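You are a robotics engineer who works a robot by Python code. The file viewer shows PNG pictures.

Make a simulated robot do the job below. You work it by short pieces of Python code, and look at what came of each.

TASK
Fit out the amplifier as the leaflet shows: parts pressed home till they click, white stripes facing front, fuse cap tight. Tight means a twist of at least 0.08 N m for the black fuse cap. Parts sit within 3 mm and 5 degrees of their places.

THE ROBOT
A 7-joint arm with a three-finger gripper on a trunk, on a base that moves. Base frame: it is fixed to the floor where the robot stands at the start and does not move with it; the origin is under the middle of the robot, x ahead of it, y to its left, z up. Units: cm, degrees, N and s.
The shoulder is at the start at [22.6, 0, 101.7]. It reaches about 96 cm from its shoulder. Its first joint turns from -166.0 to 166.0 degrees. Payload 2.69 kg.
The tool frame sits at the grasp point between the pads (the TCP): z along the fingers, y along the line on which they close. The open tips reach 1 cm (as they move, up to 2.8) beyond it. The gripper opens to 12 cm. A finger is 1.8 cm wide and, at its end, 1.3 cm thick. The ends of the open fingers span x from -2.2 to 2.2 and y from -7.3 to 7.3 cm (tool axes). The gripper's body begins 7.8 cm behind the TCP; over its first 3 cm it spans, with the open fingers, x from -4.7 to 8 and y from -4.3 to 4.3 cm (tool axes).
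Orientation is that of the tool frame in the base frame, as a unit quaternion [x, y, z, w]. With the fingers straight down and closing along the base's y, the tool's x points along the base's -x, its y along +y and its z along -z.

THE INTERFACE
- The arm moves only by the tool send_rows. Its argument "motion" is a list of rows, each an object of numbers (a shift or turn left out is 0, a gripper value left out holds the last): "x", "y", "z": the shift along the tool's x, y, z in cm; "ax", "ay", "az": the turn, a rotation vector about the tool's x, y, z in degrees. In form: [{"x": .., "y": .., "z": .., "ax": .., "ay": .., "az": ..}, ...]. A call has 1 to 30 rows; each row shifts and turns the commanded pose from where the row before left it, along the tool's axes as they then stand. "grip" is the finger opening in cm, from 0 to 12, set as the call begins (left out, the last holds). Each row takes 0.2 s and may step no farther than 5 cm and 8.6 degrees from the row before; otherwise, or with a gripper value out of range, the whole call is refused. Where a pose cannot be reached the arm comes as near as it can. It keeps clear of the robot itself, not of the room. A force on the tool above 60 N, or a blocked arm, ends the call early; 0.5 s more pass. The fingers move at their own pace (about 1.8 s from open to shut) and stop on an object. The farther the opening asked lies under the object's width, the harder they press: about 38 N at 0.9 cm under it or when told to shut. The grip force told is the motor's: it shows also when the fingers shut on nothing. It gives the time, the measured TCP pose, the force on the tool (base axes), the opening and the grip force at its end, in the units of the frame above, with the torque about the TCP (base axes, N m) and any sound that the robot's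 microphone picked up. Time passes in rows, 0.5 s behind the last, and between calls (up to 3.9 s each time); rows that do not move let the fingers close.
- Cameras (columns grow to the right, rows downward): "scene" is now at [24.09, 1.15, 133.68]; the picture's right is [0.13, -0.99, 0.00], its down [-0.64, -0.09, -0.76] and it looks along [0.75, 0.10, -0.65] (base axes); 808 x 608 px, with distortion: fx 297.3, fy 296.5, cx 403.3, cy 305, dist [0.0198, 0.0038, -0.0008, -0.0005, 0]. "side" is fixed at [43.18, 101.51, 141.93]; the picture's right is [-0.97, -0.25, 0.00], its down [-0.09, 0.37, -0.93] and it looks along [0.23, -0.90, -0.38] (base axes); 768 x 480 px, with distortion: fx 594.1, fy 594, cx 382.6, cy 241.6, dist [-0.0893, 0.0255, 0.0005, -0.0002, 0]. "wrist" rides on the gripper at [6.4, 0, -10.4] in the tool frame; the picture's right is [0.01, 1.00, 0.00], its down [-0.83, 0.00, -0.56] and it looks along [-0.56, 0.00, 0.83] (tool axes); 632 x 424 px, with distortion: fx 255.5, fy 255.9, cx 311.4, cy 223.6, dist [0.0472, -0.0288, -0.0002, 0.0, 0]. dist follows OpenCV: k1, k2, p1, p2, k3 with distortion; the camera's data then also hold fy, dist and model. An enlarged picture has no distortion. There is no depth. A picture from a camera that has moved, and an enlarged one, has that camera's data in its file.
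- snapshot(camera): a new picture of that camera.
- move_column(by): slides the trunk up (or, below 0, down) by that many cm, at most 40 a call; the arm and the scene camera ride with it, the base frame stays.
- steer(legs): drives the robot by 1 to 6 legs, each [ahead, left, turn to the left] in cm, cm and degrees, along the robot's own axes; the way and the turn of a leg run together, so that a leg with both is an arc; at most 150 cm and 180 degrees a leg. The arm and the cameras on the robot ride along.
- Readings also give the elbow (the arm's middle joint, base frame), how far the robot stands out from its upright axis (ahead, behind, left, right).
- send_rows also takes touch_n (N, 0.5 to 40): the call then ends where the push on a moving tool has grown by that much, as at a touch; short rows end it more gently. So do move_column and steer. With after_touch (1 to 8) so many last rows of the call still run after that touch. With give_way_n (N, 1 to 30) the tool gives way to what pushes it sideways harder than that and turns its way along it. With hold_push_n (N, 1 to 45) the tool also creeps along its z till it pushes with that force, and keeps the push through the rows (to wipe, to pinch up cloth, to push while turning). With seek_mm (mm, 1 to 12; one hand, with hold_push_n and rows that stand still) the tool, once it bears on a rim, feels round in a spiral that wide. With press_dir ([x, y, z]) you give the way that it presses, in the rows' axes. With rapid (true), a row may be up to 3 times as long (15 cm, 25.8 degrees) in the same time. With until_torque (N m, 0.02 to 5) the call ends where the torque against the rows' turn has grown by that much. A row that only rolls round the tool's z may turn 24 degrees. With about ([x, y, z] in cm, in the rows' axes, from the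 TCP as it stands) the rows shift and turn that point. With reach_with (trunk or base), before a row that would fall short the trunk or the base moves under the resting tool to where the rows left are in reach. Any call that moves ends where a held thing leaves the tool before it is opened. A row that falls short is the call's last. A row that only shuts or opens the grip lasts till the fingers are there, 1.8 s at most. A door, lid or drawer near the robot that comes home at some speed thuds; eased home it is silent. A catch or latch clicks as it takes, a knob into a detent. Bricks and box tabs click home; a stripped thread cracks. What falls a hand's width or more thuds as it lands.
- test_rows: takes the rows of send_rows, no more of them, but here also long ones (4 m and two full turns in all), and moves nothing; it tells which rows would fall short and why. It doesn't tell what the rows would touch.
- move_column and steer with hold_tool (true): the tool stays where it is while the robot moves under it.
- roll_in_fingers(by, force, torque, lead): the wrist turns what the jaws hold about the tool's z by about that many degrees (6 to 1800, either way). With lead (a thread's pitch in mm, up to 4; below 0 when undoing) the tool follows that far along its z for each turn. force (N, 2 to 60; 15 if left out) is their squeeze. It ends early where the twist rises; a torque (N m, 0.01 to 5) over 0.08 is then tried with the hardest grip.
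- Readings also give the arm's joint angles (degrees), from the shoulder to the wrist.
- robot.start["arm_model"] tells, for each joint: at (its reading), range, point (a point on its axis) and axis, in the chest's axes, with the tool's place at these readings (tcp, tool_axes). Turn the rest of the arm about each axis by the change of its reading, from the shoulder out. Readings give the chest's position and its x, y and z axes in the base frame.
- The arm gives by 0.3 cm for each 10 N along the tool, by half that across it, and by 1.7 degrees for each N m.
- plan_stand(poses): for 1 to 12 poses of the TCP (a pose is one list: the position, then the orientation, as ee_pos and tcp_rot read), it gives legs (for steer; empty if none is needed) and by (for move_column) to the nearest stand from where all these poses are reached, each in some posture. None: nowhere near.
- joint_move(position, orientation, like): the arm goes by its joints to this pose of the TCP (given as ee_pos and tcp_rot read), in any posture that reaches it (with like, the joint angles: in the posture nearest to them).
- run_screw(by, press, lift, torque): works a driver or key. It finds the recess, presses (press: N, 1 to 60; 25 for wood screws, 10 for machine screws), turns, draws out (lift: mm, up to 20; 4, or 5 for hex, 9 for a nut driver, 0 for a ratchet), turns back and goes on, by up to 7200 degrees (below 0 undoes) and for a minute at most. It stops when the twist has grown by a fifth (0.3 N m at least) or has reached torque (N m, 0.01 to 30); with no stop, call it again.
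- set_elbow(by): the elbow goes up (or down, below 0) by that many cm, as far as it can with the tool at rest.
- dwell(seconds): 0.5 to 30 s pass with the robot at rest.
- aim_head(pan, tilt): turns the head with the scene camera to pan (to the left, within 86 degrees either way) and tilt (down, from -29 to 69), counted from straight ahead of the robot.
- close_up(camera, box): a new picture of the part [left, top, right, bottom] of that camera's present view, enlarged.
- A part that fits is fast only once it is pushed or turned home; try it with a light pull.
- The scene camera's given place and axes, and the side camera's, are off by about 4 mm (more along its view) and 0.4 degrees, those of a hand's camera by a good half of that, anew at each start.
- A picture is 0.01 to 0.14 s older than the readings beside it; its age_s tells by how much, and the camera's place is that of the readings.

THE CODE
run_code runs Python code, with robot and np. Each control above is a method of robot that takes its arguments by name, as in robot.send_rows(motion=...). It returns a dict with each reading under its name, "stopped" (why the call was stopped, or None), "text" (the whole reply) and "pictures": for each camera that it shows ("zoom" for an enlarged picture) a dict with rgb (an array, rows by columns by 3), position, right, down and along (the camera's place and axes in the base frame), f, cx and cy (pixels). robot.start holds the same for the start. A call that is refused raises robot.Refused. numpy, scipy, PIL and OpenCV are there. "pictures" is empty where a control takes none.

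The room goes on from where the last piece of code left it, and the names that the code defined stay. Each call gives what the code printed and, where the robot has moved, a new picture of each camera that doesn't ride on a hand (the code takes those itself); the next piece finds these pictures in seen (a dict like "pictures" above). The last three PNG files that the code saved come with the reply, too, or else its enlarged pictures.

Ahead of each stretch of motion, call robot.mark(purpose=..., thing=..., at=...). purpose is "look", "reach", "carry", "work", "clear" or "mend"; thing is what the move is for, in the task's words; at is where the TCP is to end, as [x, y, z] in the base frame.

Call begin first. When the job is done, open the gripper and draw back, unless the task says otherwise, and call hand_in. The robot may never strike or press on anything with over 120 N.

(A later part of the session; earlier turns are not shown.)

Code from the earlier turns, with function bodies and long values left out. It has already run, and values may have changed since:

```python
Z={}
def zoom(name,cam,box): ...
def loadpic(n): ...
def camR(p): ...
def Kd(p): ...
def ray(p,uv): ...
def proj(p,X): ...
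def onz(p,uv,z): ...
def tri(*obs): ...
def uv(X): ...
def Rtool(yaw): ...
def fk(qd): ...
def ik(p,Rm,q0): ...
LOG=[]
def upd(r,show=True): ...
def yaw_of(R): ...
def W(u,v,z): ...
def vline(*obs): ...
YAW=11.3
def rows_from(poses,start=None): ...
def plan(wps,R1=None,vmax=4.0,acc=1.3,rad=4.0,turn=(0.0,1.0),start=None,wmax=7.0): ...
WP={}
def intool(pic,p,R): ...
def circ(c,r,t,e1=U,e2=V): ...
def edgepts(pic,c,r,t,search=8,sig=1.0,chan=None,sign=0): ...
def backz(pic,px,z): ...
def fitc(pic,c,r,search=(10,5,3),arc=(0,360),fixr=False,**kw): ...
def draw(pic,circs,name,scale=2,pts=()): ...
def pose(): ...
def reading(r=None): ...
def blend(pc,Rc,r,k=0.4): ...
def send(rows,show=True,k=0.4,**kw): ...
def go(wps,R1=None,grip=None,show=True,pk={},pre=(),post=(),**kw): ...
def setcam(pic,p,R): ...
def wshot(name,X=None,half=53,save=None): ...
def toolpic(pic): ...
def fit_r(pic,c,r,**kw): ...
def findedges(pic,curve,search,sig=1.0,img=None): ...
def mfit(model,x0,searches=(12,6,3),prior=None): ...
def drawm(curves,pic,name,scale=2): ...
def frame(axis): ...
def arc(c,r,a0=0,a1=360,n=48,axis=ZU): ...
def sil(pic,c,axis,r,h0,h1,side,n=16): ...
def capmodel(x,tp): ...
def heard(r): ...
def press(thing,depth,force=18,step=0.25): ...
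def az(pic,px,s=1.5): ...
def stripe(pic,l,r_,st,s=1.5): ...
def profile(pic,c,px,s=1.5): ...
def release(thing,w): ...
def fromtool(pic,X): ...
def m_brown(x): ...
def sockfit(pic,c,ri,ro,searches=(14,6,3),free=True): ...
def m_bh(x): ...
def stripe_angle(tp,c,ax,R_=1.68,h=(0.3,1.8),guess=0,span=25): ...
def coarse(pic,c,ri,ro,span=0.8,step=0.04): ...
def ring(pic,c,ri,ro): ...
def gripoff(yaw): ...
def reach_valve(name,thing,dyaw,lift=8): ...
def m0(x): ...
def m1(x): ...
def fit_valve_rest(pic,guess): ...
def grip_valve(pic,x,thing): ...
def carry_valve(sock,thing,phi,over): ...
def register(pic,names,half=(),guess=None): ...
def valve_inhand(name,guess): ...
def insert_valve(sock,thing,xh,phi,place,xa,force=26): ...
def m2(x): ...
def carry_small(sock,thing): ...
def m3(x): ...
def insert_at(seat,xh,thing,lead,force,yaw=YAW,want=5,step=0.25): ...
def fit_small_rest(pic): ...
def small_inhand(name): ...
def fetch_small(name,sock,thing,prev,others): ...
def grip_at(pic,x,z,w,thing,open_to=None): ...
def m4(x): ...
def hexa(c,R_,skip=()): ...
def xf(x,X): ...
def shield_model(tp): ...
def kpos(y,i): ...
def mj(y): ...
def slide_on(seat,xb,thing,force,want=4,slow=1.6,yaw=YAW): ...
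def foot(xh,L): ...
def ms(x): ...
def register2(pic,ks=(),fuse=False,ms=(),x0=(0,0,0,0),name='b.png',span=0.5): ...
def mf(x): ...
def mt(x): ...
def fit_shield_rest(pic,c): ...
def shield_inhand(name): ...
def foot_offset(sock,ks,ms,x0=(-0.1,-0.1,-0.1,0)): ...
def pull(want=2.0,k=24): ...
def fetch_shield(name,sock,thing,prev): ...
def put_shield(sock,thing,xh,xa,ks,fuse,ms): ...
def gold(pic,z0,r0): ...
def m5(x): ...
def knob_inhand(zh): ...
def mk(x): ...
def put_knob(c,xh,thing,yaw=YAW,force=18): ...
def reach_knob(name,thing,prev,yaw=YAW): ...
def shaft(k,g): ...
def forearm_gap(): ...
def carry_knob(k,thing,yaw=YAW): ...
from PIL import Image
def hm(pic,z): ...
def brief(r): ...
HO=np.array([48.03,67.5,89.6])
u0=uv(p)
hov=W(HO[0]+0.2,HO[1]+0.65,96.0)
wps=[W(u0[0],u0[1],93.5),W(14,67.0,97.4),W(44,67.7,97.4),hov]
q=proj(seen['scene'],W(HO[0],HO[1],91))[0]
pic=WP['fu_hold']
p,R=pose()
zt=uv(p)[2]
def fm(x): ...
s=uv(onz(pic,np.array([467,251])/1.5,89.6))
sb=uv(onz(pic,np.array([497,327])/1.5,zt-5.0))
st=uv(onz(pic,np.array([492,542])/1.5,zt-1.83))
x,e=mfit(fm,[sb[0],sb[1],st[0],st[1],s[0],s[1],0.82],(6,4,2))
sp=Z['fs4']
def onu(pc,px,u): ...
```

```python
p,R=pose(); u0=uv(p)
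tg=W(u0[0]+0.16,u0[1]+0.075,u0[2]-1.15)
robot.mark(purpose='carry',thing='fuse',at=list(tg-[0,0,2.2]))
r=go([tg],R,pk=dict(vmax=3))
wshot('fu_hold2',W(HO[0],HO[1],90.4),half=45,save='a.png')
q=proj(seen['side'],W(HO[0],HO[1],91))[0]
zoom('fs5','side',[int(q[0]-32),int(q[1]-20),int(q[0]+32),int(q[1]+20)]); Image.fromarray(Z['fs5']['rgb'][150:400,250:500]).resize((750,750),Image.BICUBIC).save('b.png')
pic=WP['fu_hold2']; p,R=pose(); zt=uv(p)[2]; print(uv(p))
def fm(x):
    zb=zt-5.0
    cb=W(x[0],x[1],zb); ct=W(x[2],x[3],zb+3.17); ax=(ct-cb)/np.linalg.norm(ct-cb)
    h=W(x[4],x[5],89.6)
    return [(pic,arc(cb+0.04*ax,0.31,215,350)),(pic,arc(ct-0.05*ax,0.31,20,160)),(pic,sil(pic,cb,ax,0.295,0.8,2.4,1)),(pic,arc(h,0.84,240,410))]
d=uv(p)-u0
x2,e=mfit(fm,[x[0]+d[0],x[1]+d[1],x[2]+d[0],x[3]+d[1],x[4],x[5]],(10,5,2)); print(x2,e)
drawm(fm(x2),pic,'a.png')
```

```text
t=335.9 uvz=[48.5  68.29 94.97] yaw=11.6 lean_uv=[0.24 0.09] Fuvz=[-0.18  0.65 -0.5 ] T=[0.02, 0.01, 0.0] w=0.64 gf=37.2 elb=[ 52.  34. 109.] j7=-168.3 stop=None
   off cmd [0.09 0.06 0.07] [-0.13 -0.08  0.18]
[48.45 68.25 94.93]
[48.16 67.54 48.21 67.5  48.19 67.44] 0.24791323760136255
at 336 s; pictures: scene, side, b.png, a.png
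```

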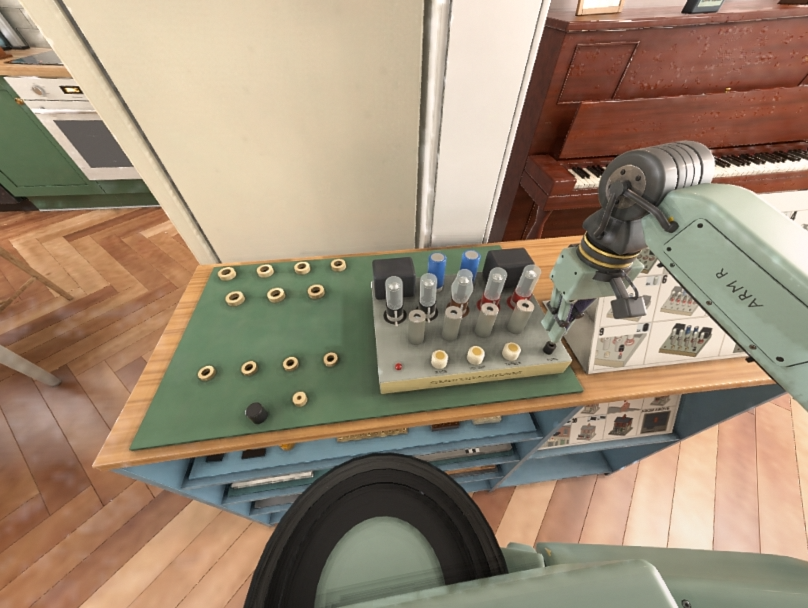

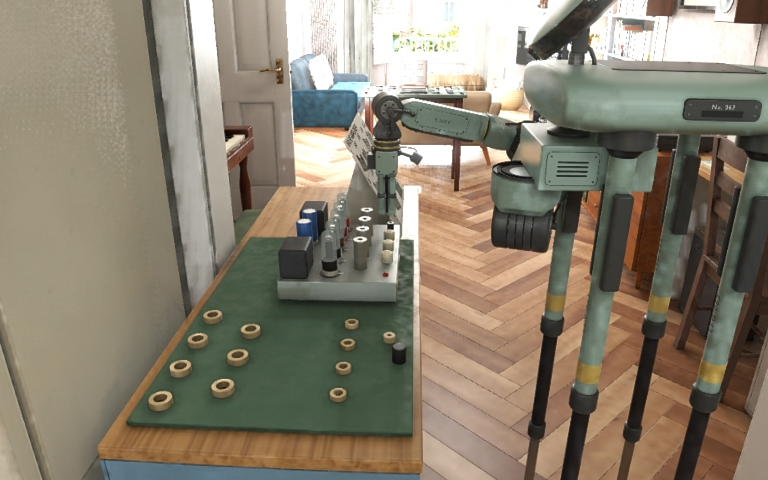

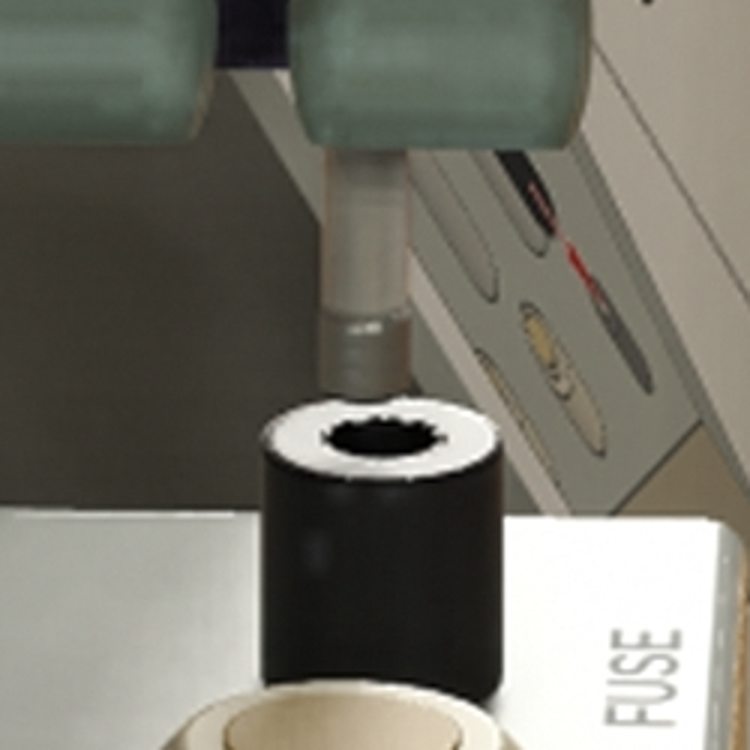

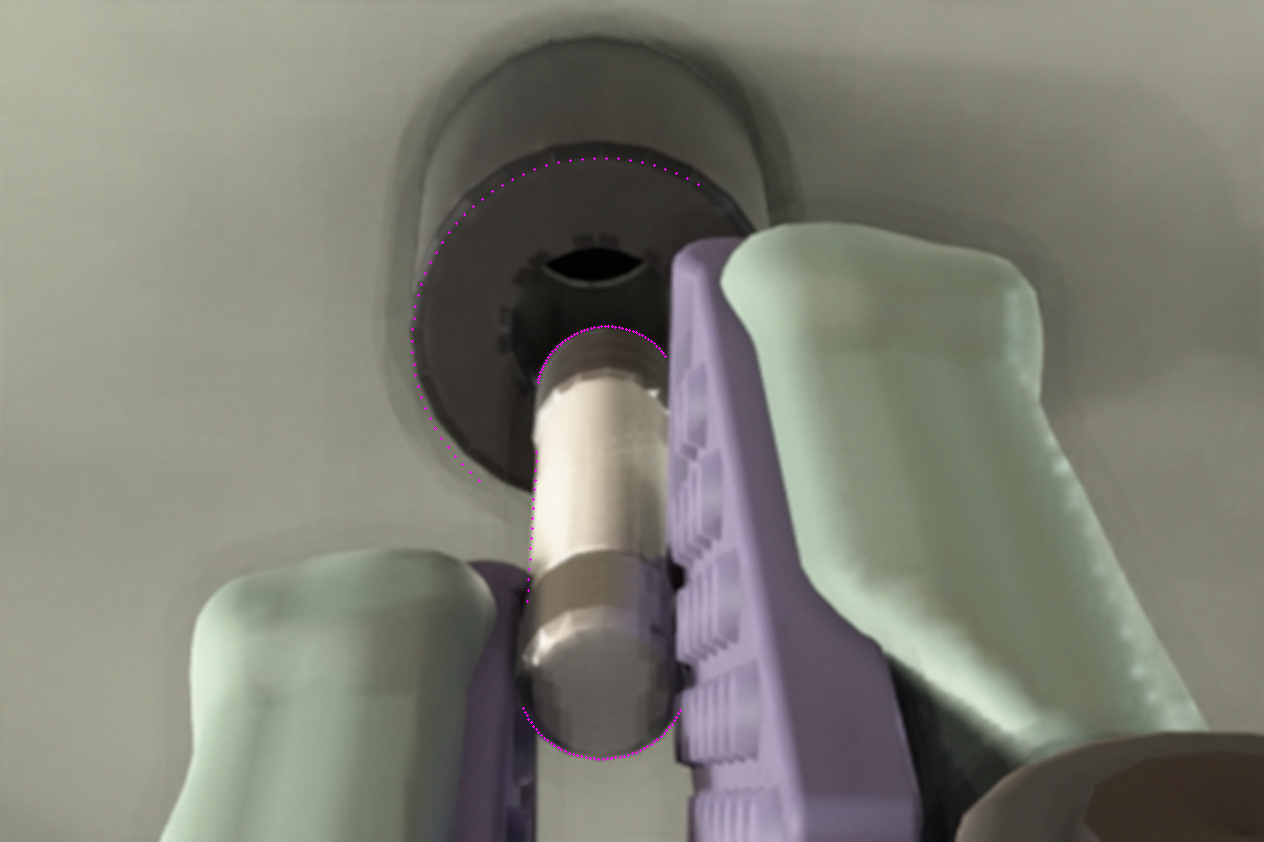

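```python
p,R=pose(); u0=uv(p)
pts=[W(u0[0]+0.02,u0[1]-0.13,u0[2]-0.05),W(u0[0]+0.02,u0[1]-0.13,u0[2]-0.15)]
zs=np.arange(0.35,1.0,0.2)
pts+=[W(u0[0]+0.02,u0[1]-0.13,u0[2]-z_) for z_ in zs]
robot.mark(purpose='work',thing='fuse',at=list(W(u0[0]+0.02,u0[1]-0.13,92.7)))
r=send(rows_from([(q_,R) for q_ in pts]),touch_n=2.5)
wshot('fu_hold3',W(HO[0],HO[1],90.0),half=45,save='a.png')
q=proj(seen['side'],W(HO[0],HO[1],91))[0]
zoom('fs6','side',[int(q[0]-32),int(q[1]-20),int(q[0]+32),int(q[1]+20)]); Image.fromarray(Z['fs6']['rgb'][150:400,250:500]).resize((750,750),Image.BICUBIC).save('b.png')
```

```text
t=337.4 uvz=[48.41 68.21 93.93] yaw=11.6 lean_uv=[0.24 0.09] Fuvz=[0.65 0.18 0.4 ] T=[-0.02, -0.03, 0.01] w=0.64 gf=37.7 elb=[ 52.  33. 108.] j7=-168.2 stop=None
   off cmd [-0.06  0.08 -0.05] [-0.08 -0.05  0.11]
at 337 s; pictures: scene, side, a.png, b.png
```

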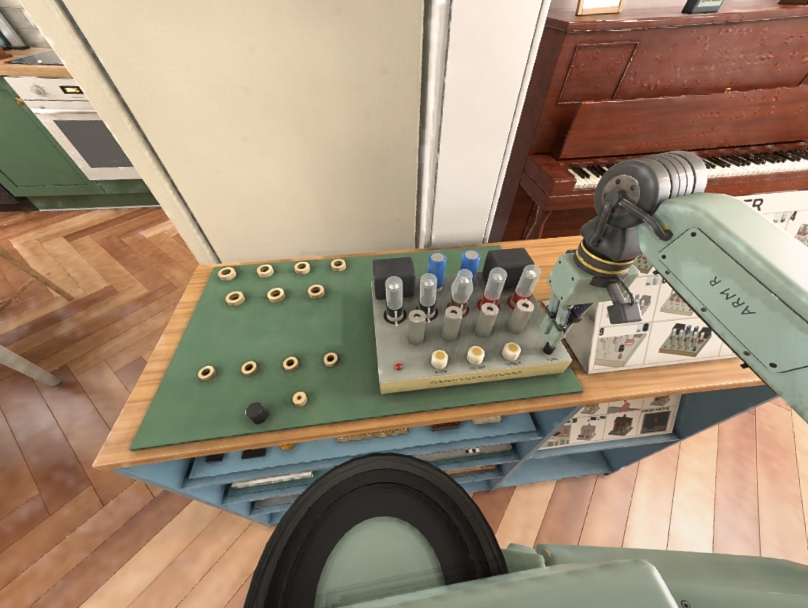

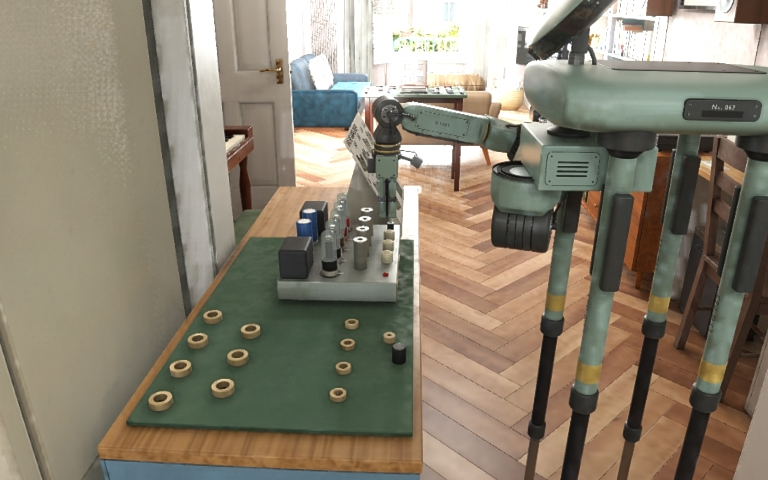

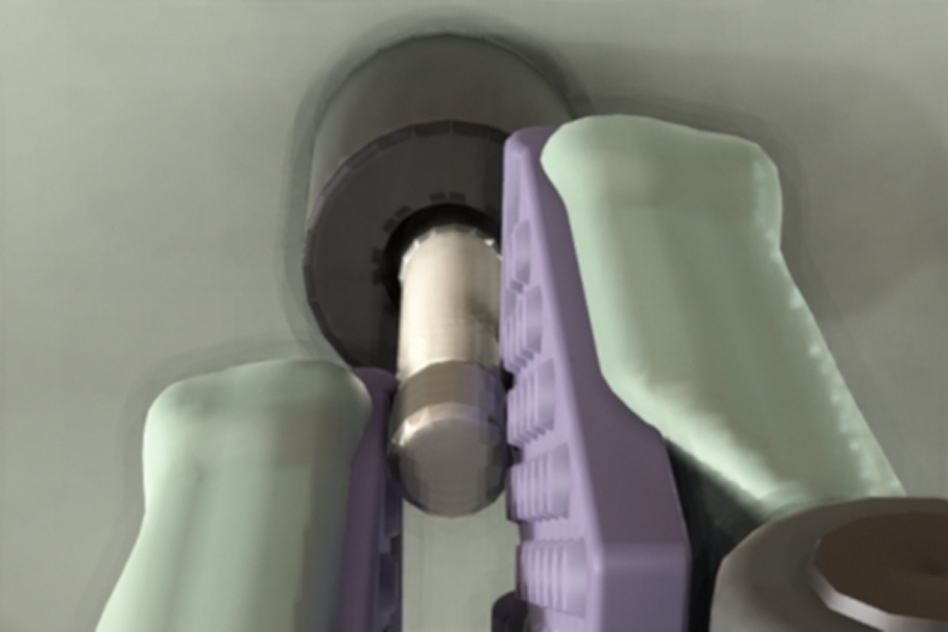

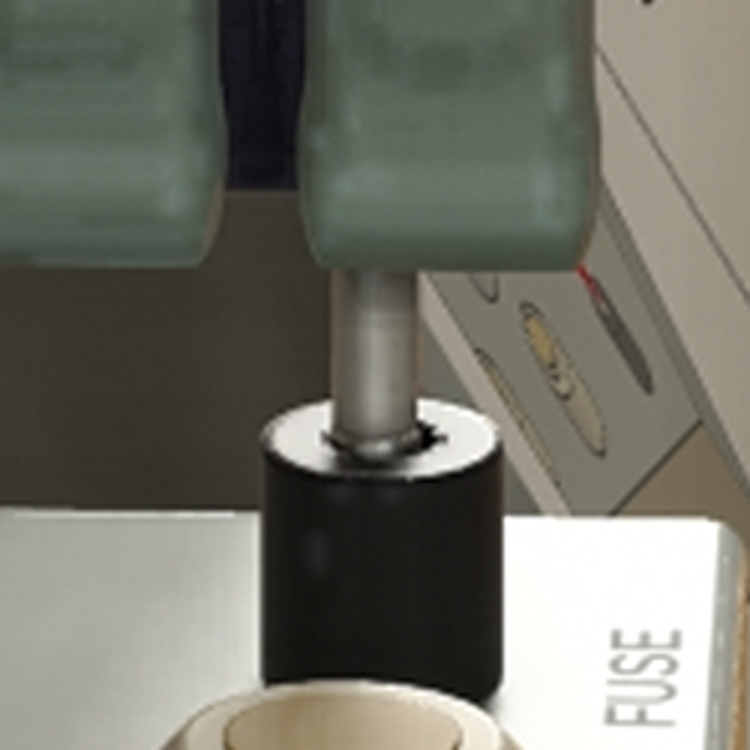

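```python
p,R=pose(); u0=uv(p)
pts=[W(u0[0]+0.01,u0[1]-0.04,u0[2]-z_) for z_ in np.linspace(0.2,1.35,7)]
r=send(rows_from([(q_,R) for q_ in pts]),touch_n=4)
wshot('fu_hold4',W(HO[0],HO[1],90.0),half=45,save='a.png')
zoom('fs7','side',[int(q[0]-32),int(q[1]-20),int(q[0]+32),int(q[1]+20)]); Image.fromarray(Z['fs7']['rgb'][150:400,250:500]).resize((750,750),Image.BICUBIC).save('b.png')
```

```text
t=339.1 uvz=[48.43 68.1  92.7 ] yaw=11.6 lean_uv=[0.14 0.22] Fuvz=[-0.8   0.06  2.1 ] T=[-0.02, 0.01, -0.01] w=0.64 gf=36.8 elb=[ 52.  33. 108.] j7=-168.1 stop=None
   off cmd [-0.02 -0.02  0.09] [ 0.08 -0.13  0.06]
at 339 s; pictures: scene, side, a.png, b.png
```

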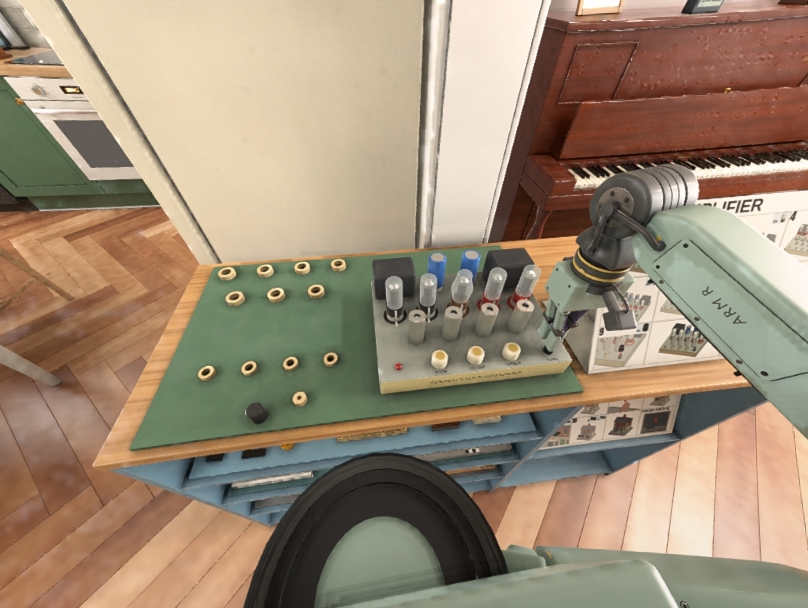

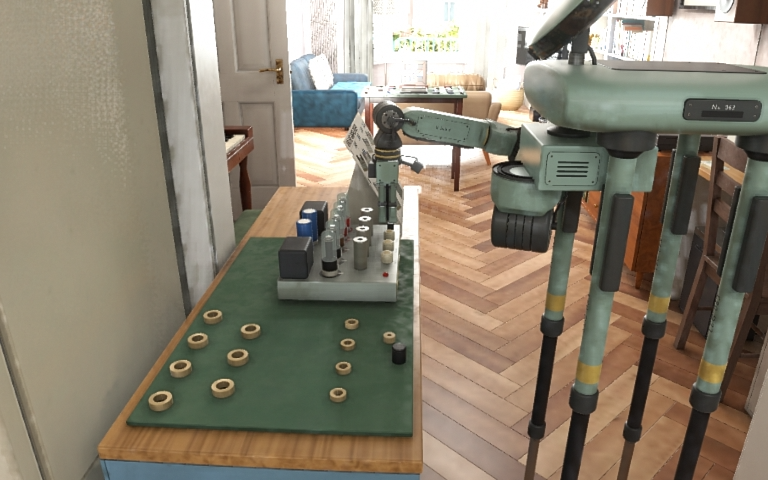

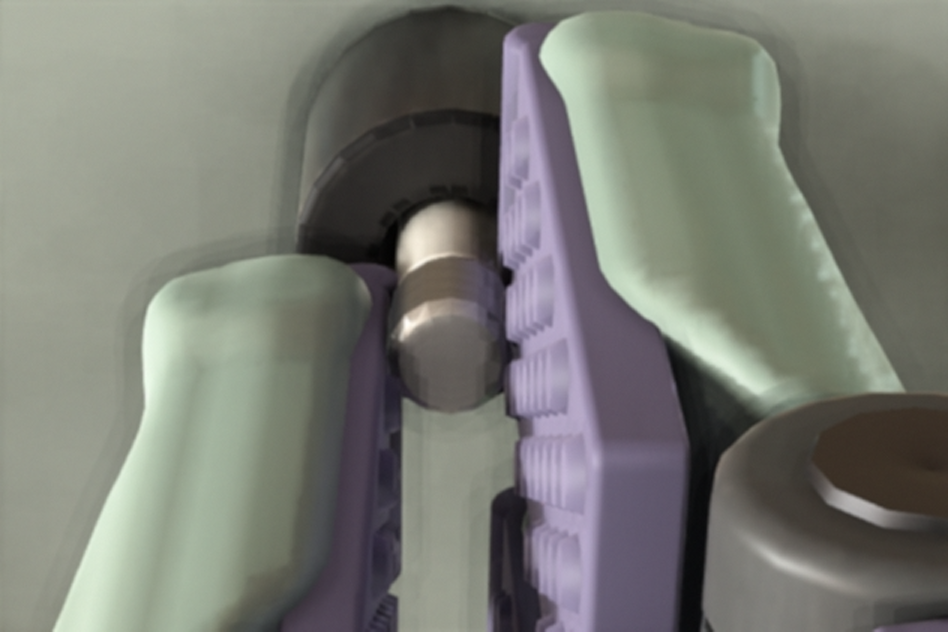

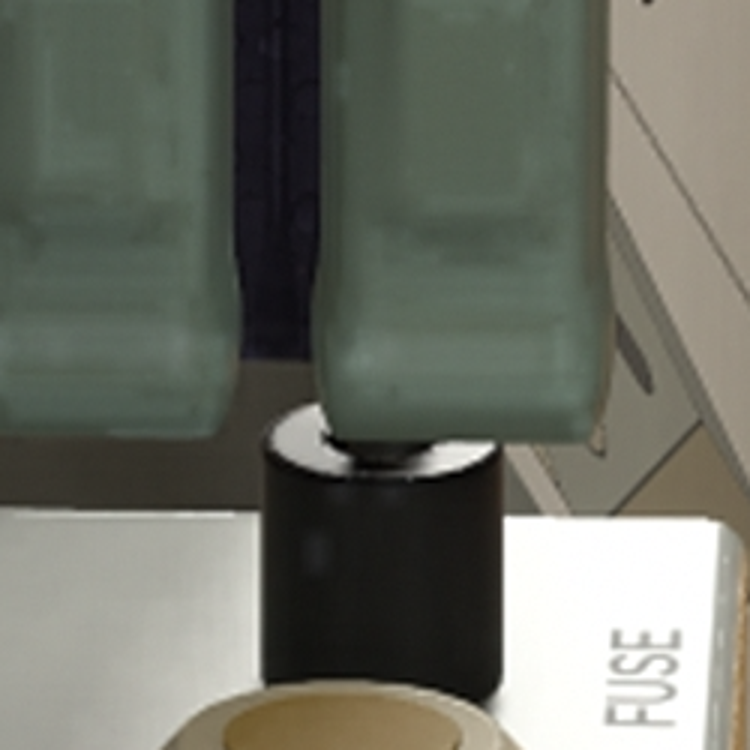

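```python
r=send([dict(z=0.1)]*6,touch_n=10)
wshot('fu_hold5',W(HO[0],HO[1],90.0),half=45,save='a.png')
zoom('fs8','side',[int(q[0]-32),int(q[1]-20),int(q[0]+32),int(q[1]+20)]); Image.fromarray(Z['fs8']['rgb'][150:400,250:500]).resize((750,750),Image.BICUBIC).save('b.png')
```

```text
t=340.8 uvz=[48.43 68.28 92.75] yaw=11.6 lean_uv=[0.35 0.08] Fuvz=[-0.92  0.49  2.8 ] T=[-0.03, -0.02, 0.0] w=0.64 gf=37.1 elb=[ 53.  33. 108.] j7=-168.0 stop=stopped in row 6: the force on the tool changed by as much as was asked; the commanded pose now lies on the row's line, as far along as the tool got
   >> ["stopped in row 6: the force on the tool changed by as much as was asked; the commanded pose now lies on the row's line, as far along as the tool got"]
   off cmd [-0.02  0.17  0.71] [-0.19  0.01  0.04]
at 341 s; pictures: scene, side, a.png, b.png
```

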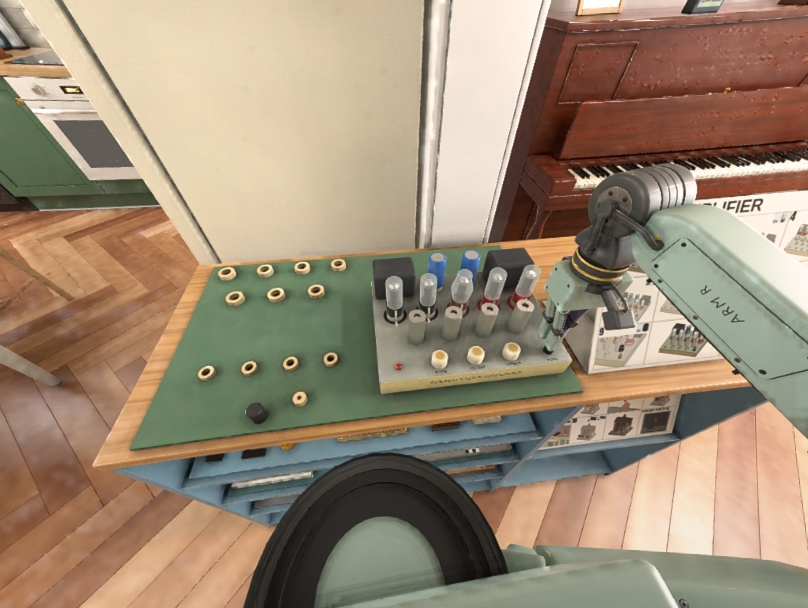

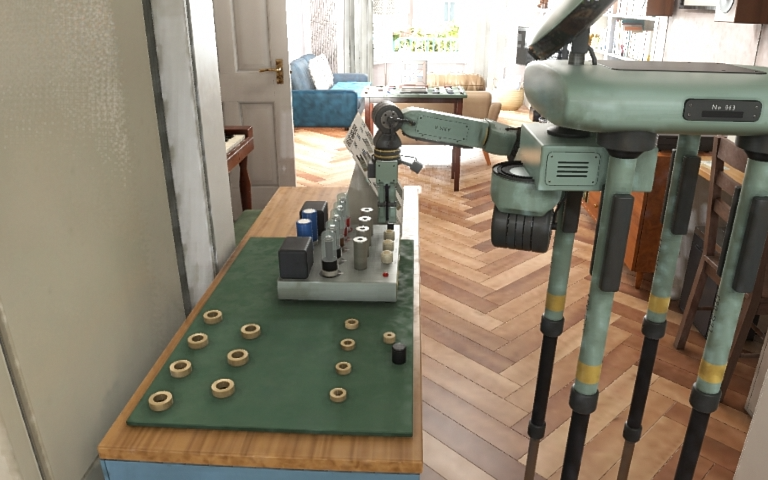

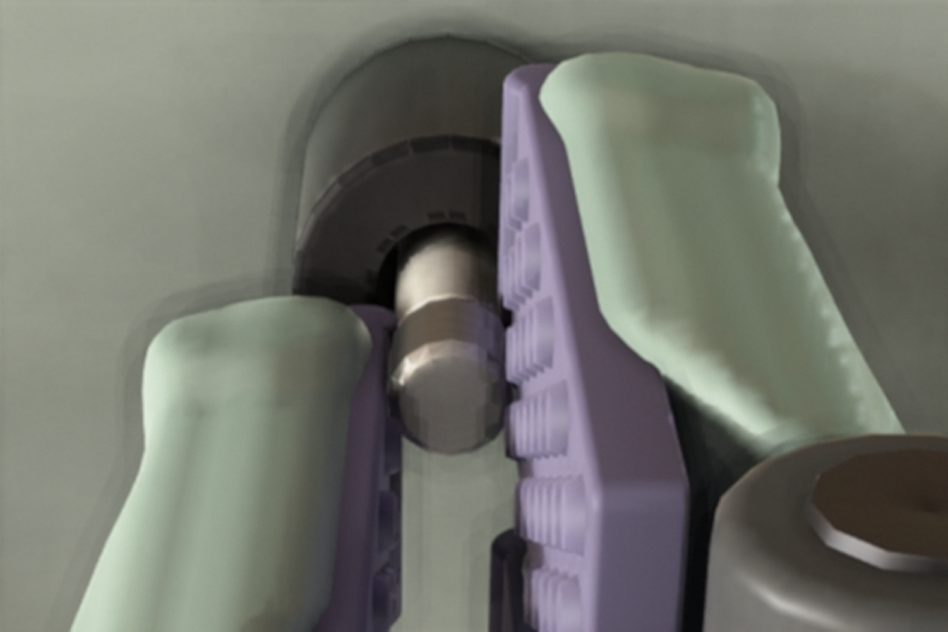

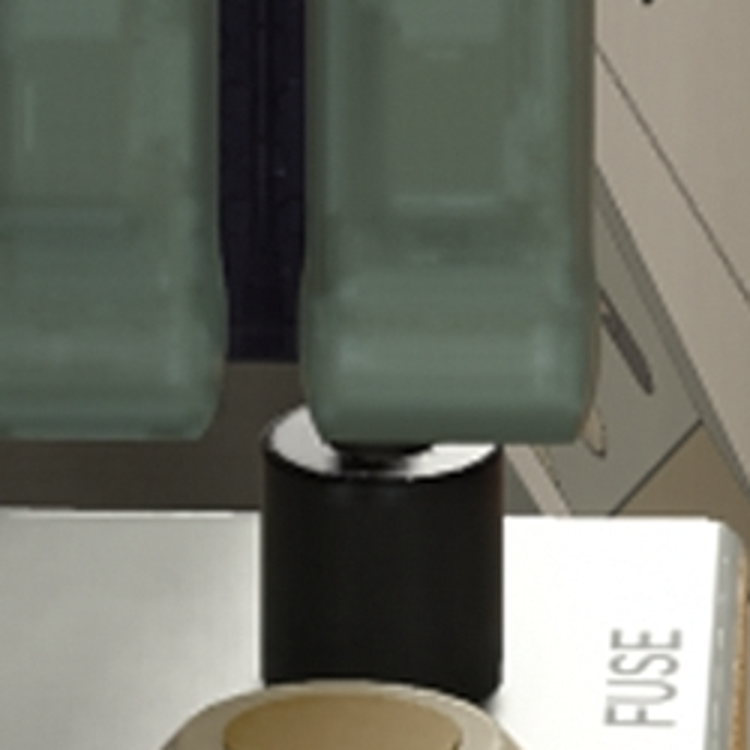

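```python
pic=WP['fu_hold']
im=pic['rgb'][90:240,230:400].astype(float)
im=np.clip((im/110)**0.6*255,0,255).astype(np.uint8)
Image.fromarray(im).resize((1020,900),Image.BICUBIC).save('a.png')
def onv(pc,px,v):
    o=np.array(pc['position']); d=onz(pc,px,80.)-o
    return uv(o+d*(v-uv(o)[1])/(uv(o+d)[1]-uv(o)[1]))
print('bore bottom edge', onv(pic,np.array([467,223.5])/1.5,67.5+0.38))
print('outer base edge', onv(pic,np.array([468,48])/1.5,67.5-0.84))
pic=WP['fu_hold2']
print('bore bottom edge', onv(pic,np.array([597,284])/2,67.37+0.38))
print('outer base edge', onv(pic,np.array([596,36])/2,67.37-0.84))
im=pic['rgb'][80:230,215:385].astype(float)
im=np.clip((im/110)**0.6*255,0,255).astype(np.uint8)
Image.fromarray(im).resize((1020,900),Image.BICUBIC).save('b.png')
im=Z['l9']['rgb'][300:490,300:440]
Image.fromarray(im).resize((700,950),Image.BICUBIC).save('c.png')
```

```text
bore bottom edge [48.11 67.88 87.86]
outer base edge [48.12 66.66 87.94]
bore bottom edge [48.17 67.75 87.87]
outer base edge [48.2  66.53 87.93]
at 341 s; pictures: a.png, b.png, c.png
```

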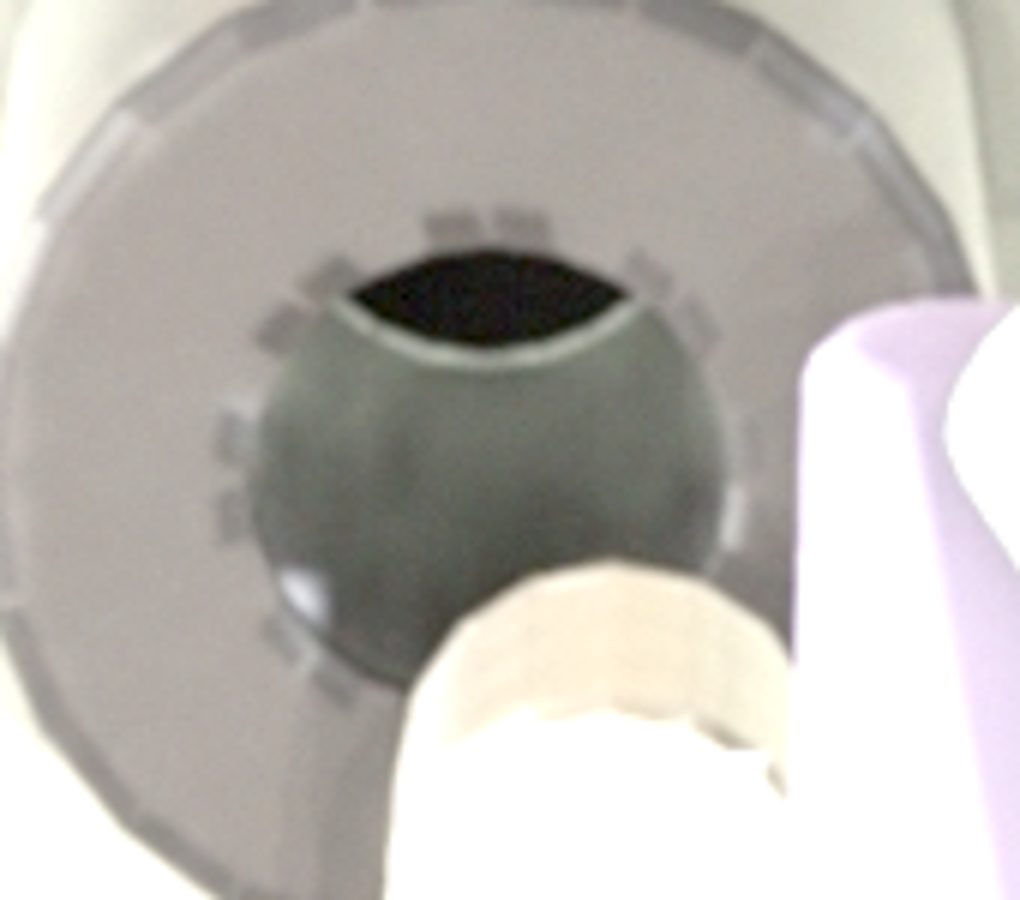

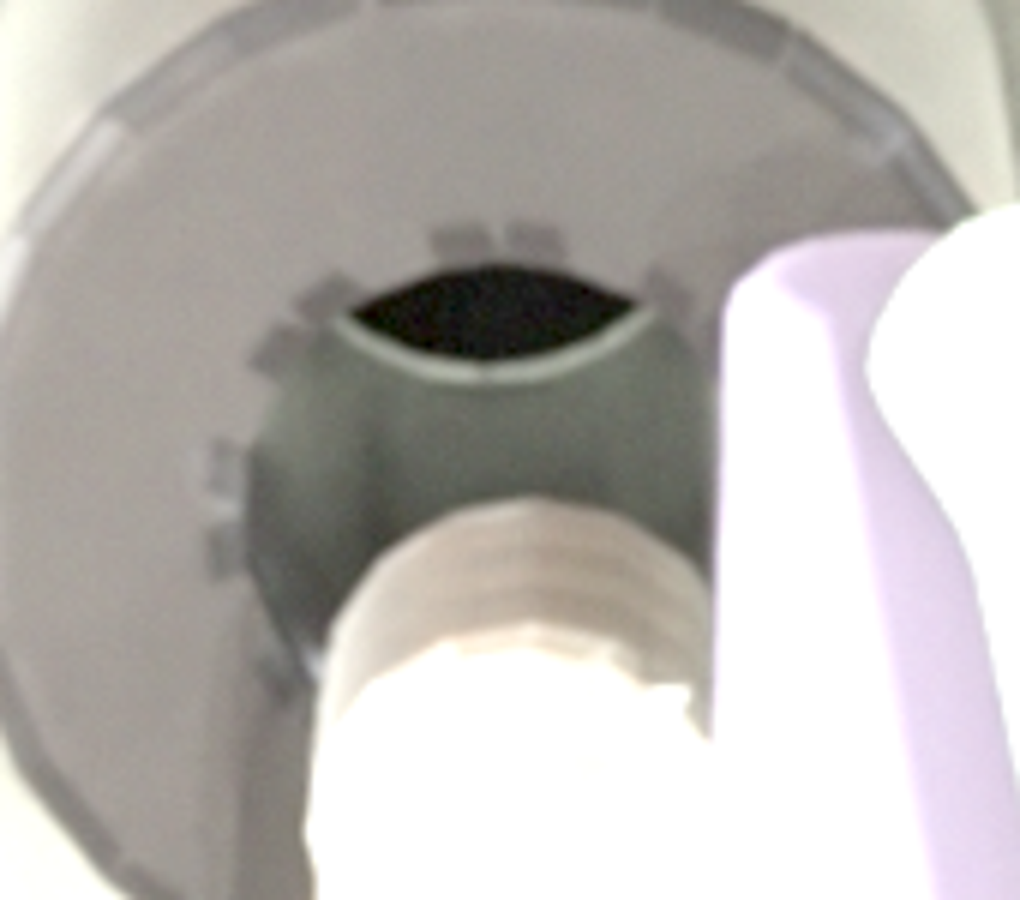

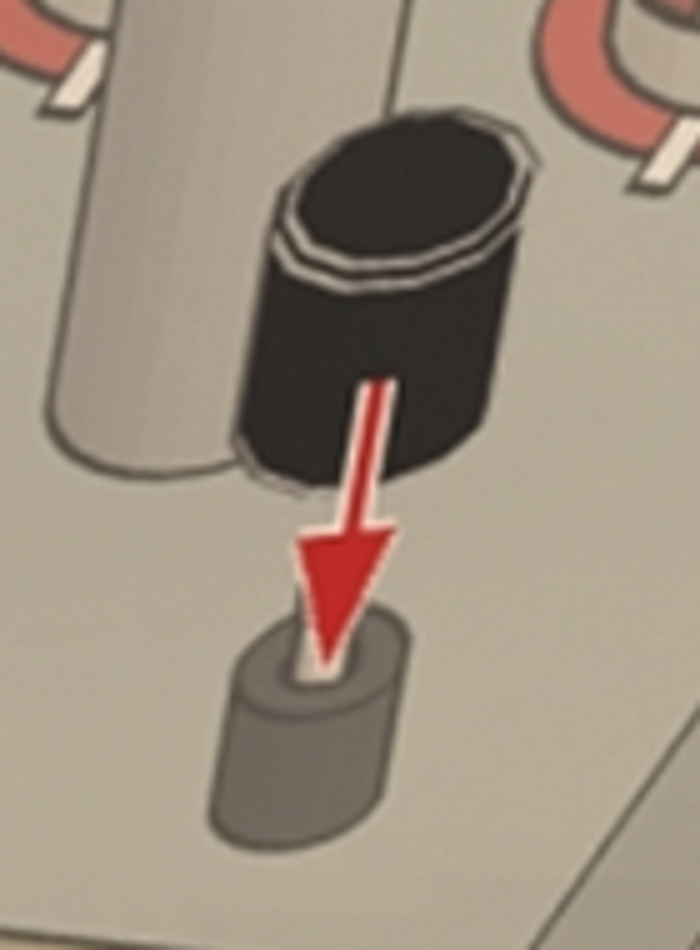

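```python
p,R=pose()
robot.mark(purpose='work',thing='fuse',at=list(p))
r=send([dict(z=0.15)]*8,touch_n=15)
print(r['text'])
zoom('fs9','side',[int(q[0]-32),int(q[1]-20),int(q[0]+32),int(q[1]+20)]); Image.fromarray(Z['fs9']['rgb'][150:400,250:500]).resize((750,750),Image.BICUBIC).save('b.png')
wshot('fu_hold6',W(HO[0],HO[1],90.0),half=45,save='a.png')
```

```text
t=342.4 uvz=[48.43 68.29 92.75] yaw=11.6 lean_uv=[0.36 0.2 ] Fuvz=[-0.88  0.18  3.4 ] T=[-0.02, -0.03, -0.02] w=0.64 gf=36.9 elb=[ 52.  33. 108.] j7=-168.0 stop=stopped in row 6: the force on the tool changed by as much as was asked; the commanded pose now lies on the row's line, as far along as the tool got
   >> ["stopped in row 6: the force on the tool changed by as much as was asked; the commanded pose now lies on the row's line, as far along as the tool got"]
   off cmd [-0.01  0.01  1.2 ] [ 0.01 -0.11  0.  ]
time_s: 342.4
ee_pos: [76.46, -34.11, 92.75]
tcp_rot: [-0.101, 0.995, -0.003, 0.002]
contact_force: [0.0, 0.9, 3.4]
torque: [-0.02, -0.03, -0.02]
grip_width: 0.64
grasp_force: 36.9
joint angles: [107.7, 98.2, -72.4, 116.7, -74.7, 101.8, -168.0]
elbow: [43.11, -44.92, 107.98]
joints allow a turn about the tool's z of: [110.0, 0.0]
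trunk travel left (down, up): [-59.5, 1.8]
robot x, y, heading: [21.35, -13.91, 11.8]
stands out: [54.7, 30.6, 30.6, 41.2]
chest position: [33.48, -11.39, 101.76]
chest axes: [[0.9786, 0.2058, 0.0001], [-0.2058, 0.9786, -0.0001], [-0.0001, 0.0, 1.0]]
head pan, tilt: [-8.0, 47.9]
stopped in row 6: the force on the tool changed by as much as was asked; the commanded pose now lies on the row's line, as far along as the tool got
at 342 s; pictures: scene, side, b.png, a.png
```

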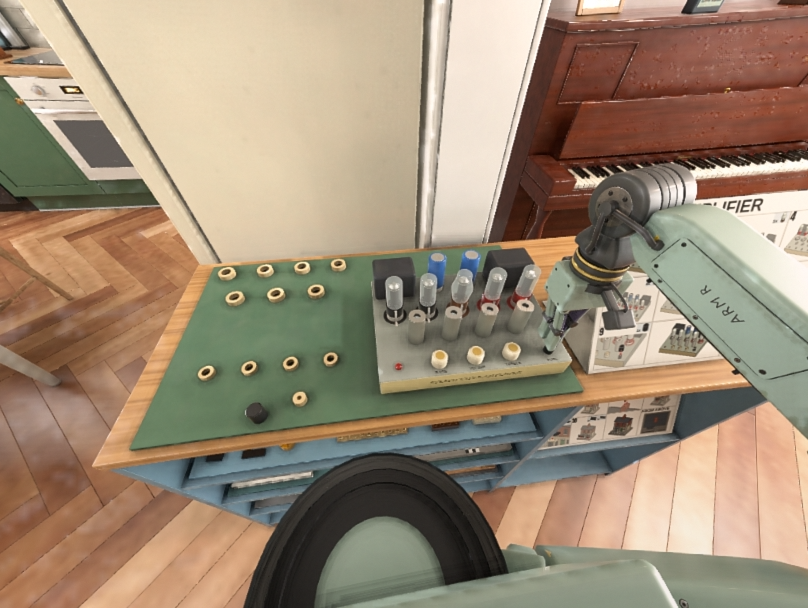

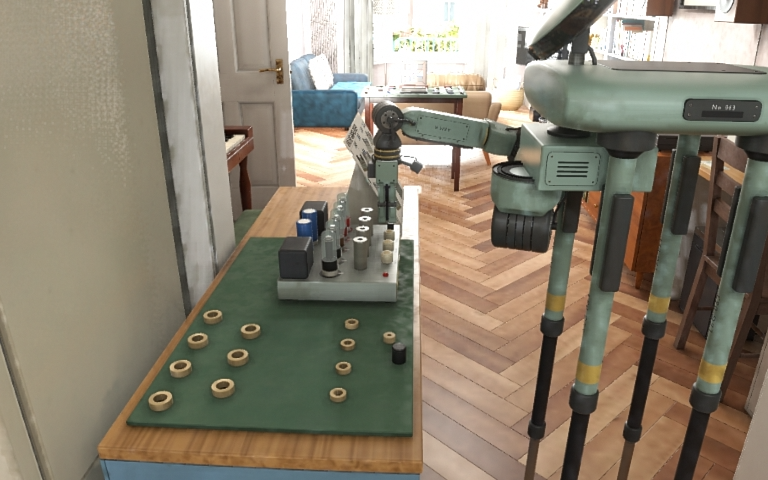

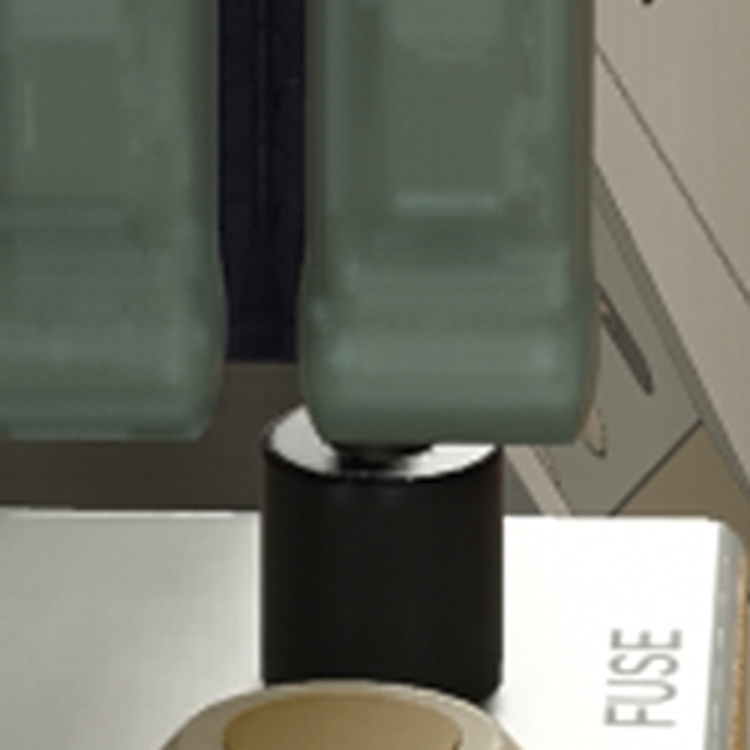

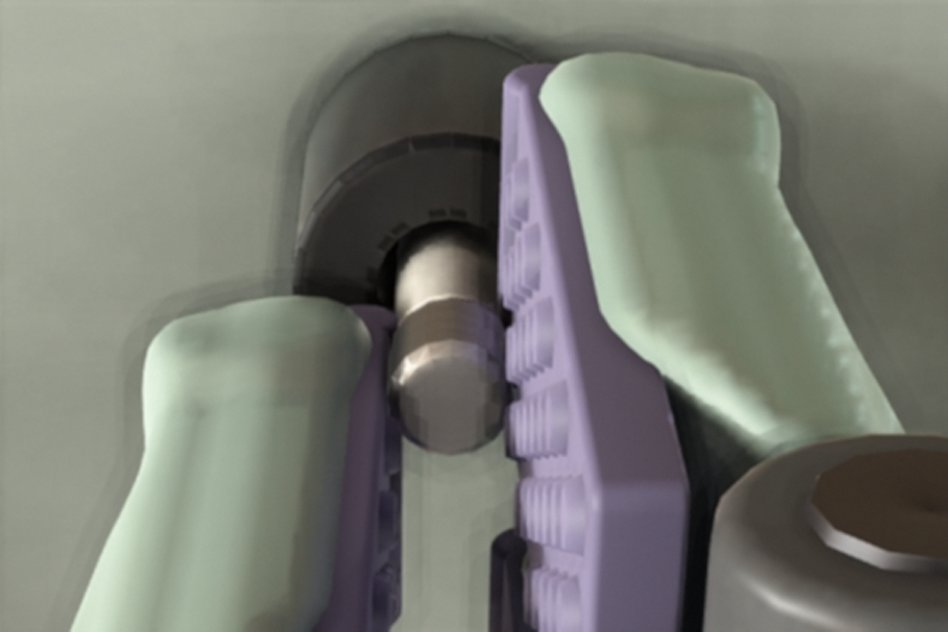

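```python
am=robot.start['arm_model']
print(am if not isinstance(am,dict) else {k:v for k,v in am.items()})
print([(l['joint angles'][6],l.get("joints allow a turn about the tool's z of")) for l in LOG[-40:] if 'joint angles' in l][::3])
for a_ in (90,120,180,270,330):
    n=int(np.ceil(a_/20)); t=robot.test_rows(motion=[dict(az=a_/n)]*n); print(a_, t['text'][:600])
```

```text
{'at': [19.09, 113.78, -52.69, 117.83, -49.8, 107.58, -66.67], 'range': [[-164.0, 164.0], [-66.0, 124.0], [-147.0, 147.0], [2.0, 147.0], [-164.0, 164.0], [-115.0, 115.0], [-172.0, 172.0]], 'point': [[10.0, 0.0, 10.0], [10.0, 0.0, 0.0], [19.34, -3.23, 4.36], [41.24, -7.84, 16.47], [39.63, 2.68, 22.13], [30.37, 24.1, 29.53], [30.38, 24.1, 22.53]], 'axis': [[0.0, 0.0, -1.0], [-0.327, -0.945, 0.0], [0.8648, -0.2992, 0.4033], [-0.5013, -0.4679, 0.7279], [-0.378, 0.8751, 0.3022], [-0.9181, -0.3964, -0.0003], [0.0002, 0.0003, -1.0]], 'slides': [False, False, False, False, False, False, False], 'tcp': [30.38, 24.11, 5.99], 'tool_axes': [[-1.0, -0.0004, -0.0002], [-0.0004, 1.0, 0.0003], [0.0002, 0.0003, -1.0]]}
[(-129.3, [30.0, -50.0]), (-128.7, [40.0, -50.0]), (-117.7, [290.0, -50.0]), (-132.2, [50.0, -40.0]), (-131.6, [60.0, -40.0]), (-136.3, [310.0, -30.0]), (-144.4, [70.0, -30.0]), (-144.4, [70.0, -30.0]), (-159.6, [340.0, -10.0]), (-155.3, [100.0, -20.0]), (-155.3, [100.0, -20.0]), (-85.1, [260.0, -90.0]), (-168.2, [90.0, 0.0]), (-168.0, [110.0, 0.0])]
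90 every row is in reach
120 every row is in reach
180 every row is in reach
270 every row is in reach
330 every row is in reach
at 342 s; pictures: scene, side
```

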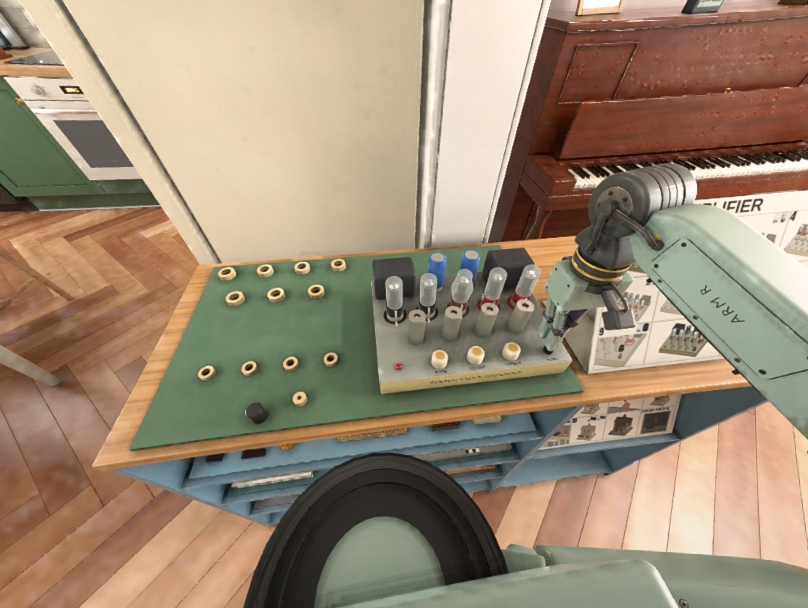

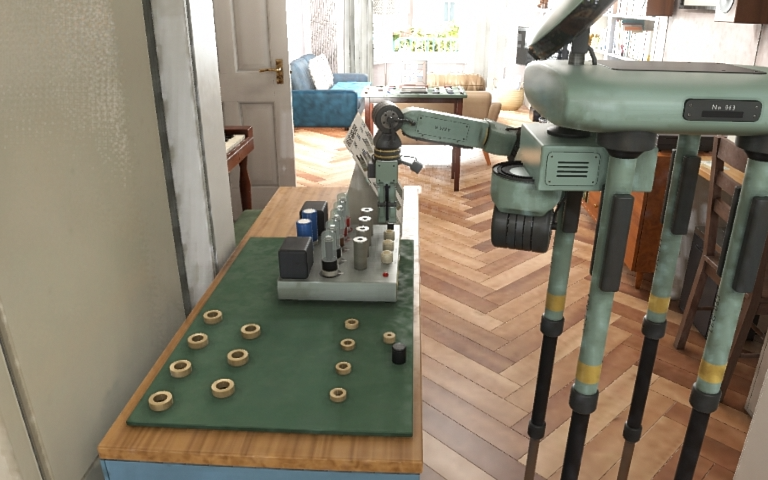

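```python
t=tri((Z['fz1'],(167,340)),(Z['fz2'],(413,266))); CP=uv(t[0]); print('cap top',CP,t[1])
release('fuse',2.0)
p,R=pose(); u0=uv(p)
hov=W(CP[0]+0.06,CP[1]-0.05,90.3)
robot.mark(purpose='reach',thing='fuse cap',at=list(hov))
wps=[W(u0[0],u0[1],96.0),W(40,67.0,96.0),W(8,65,95.6),W(CP[0]+0.06,CP[1]-0.05,93.0),hov]
r=go(wps,Rtool(YAW),grip=3.8)
wshot('cap_h',W(CP[0],CP[1],85.0),half=53,save='a.png')
q=proj(seen['side'],W(CP[0],CP[1],86))[0]
zoom('cs1','side',[int(q[0]-32),int(q[1]-20),int(q[0]+32),int(q[1]+20)]); Image.fromarray(Z['cs1']['rgb']).save('b.png')
q=proj(seen['side'],W(HO[0],HO[1],90))[0]
zoom('fs10','side',[int(q[0]-32),int(q[1]-20),int(q[0]+32),int(q[1]+20)]); Image.fromarray(Z['fs10']['rgb'][100:350,250:500]).resize((750,750),Image.BICUBIC).save('c.png')
```

```text
cap top [-2.47 64.14 85.82] [0.03159180526311833, 0.031591805263128374]
t=342.9 uvz=[48.51 68.32 92.69] yaw=11.6 lean_uv=[0.25 0.21] Fuvz=[-0.35  0.27  0.  ] T=[0.0, -0.01, 0.01] w=1.99 gf=0.1 elb=[ 53.  33. 108.] j7=-168.1 stop=None
   >> ['mean force: [0.12, 0.1, 1.37]']
   off cmd [ 0.08  0.03 -0.06] [0.11 0.01 0.  ]
t=346.6 uvz=[-2.42 64.08 90.63] yaw=11.1 lean_uv=[-0.1   0.13] Fuvz=[-0.49  0.1   0.2 ] T=[-0.04, 0.0, 0.01] w=3.81 gf=0.1 elb=[ 33.  71. 115.] j7=-74.2 stop=None
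   off cmd [-0.01 -0.01  0.33] [ 0.13 -0.1  -0.16]
at 347 s; pictures: scene, side, a.png, b.png, c.png
```

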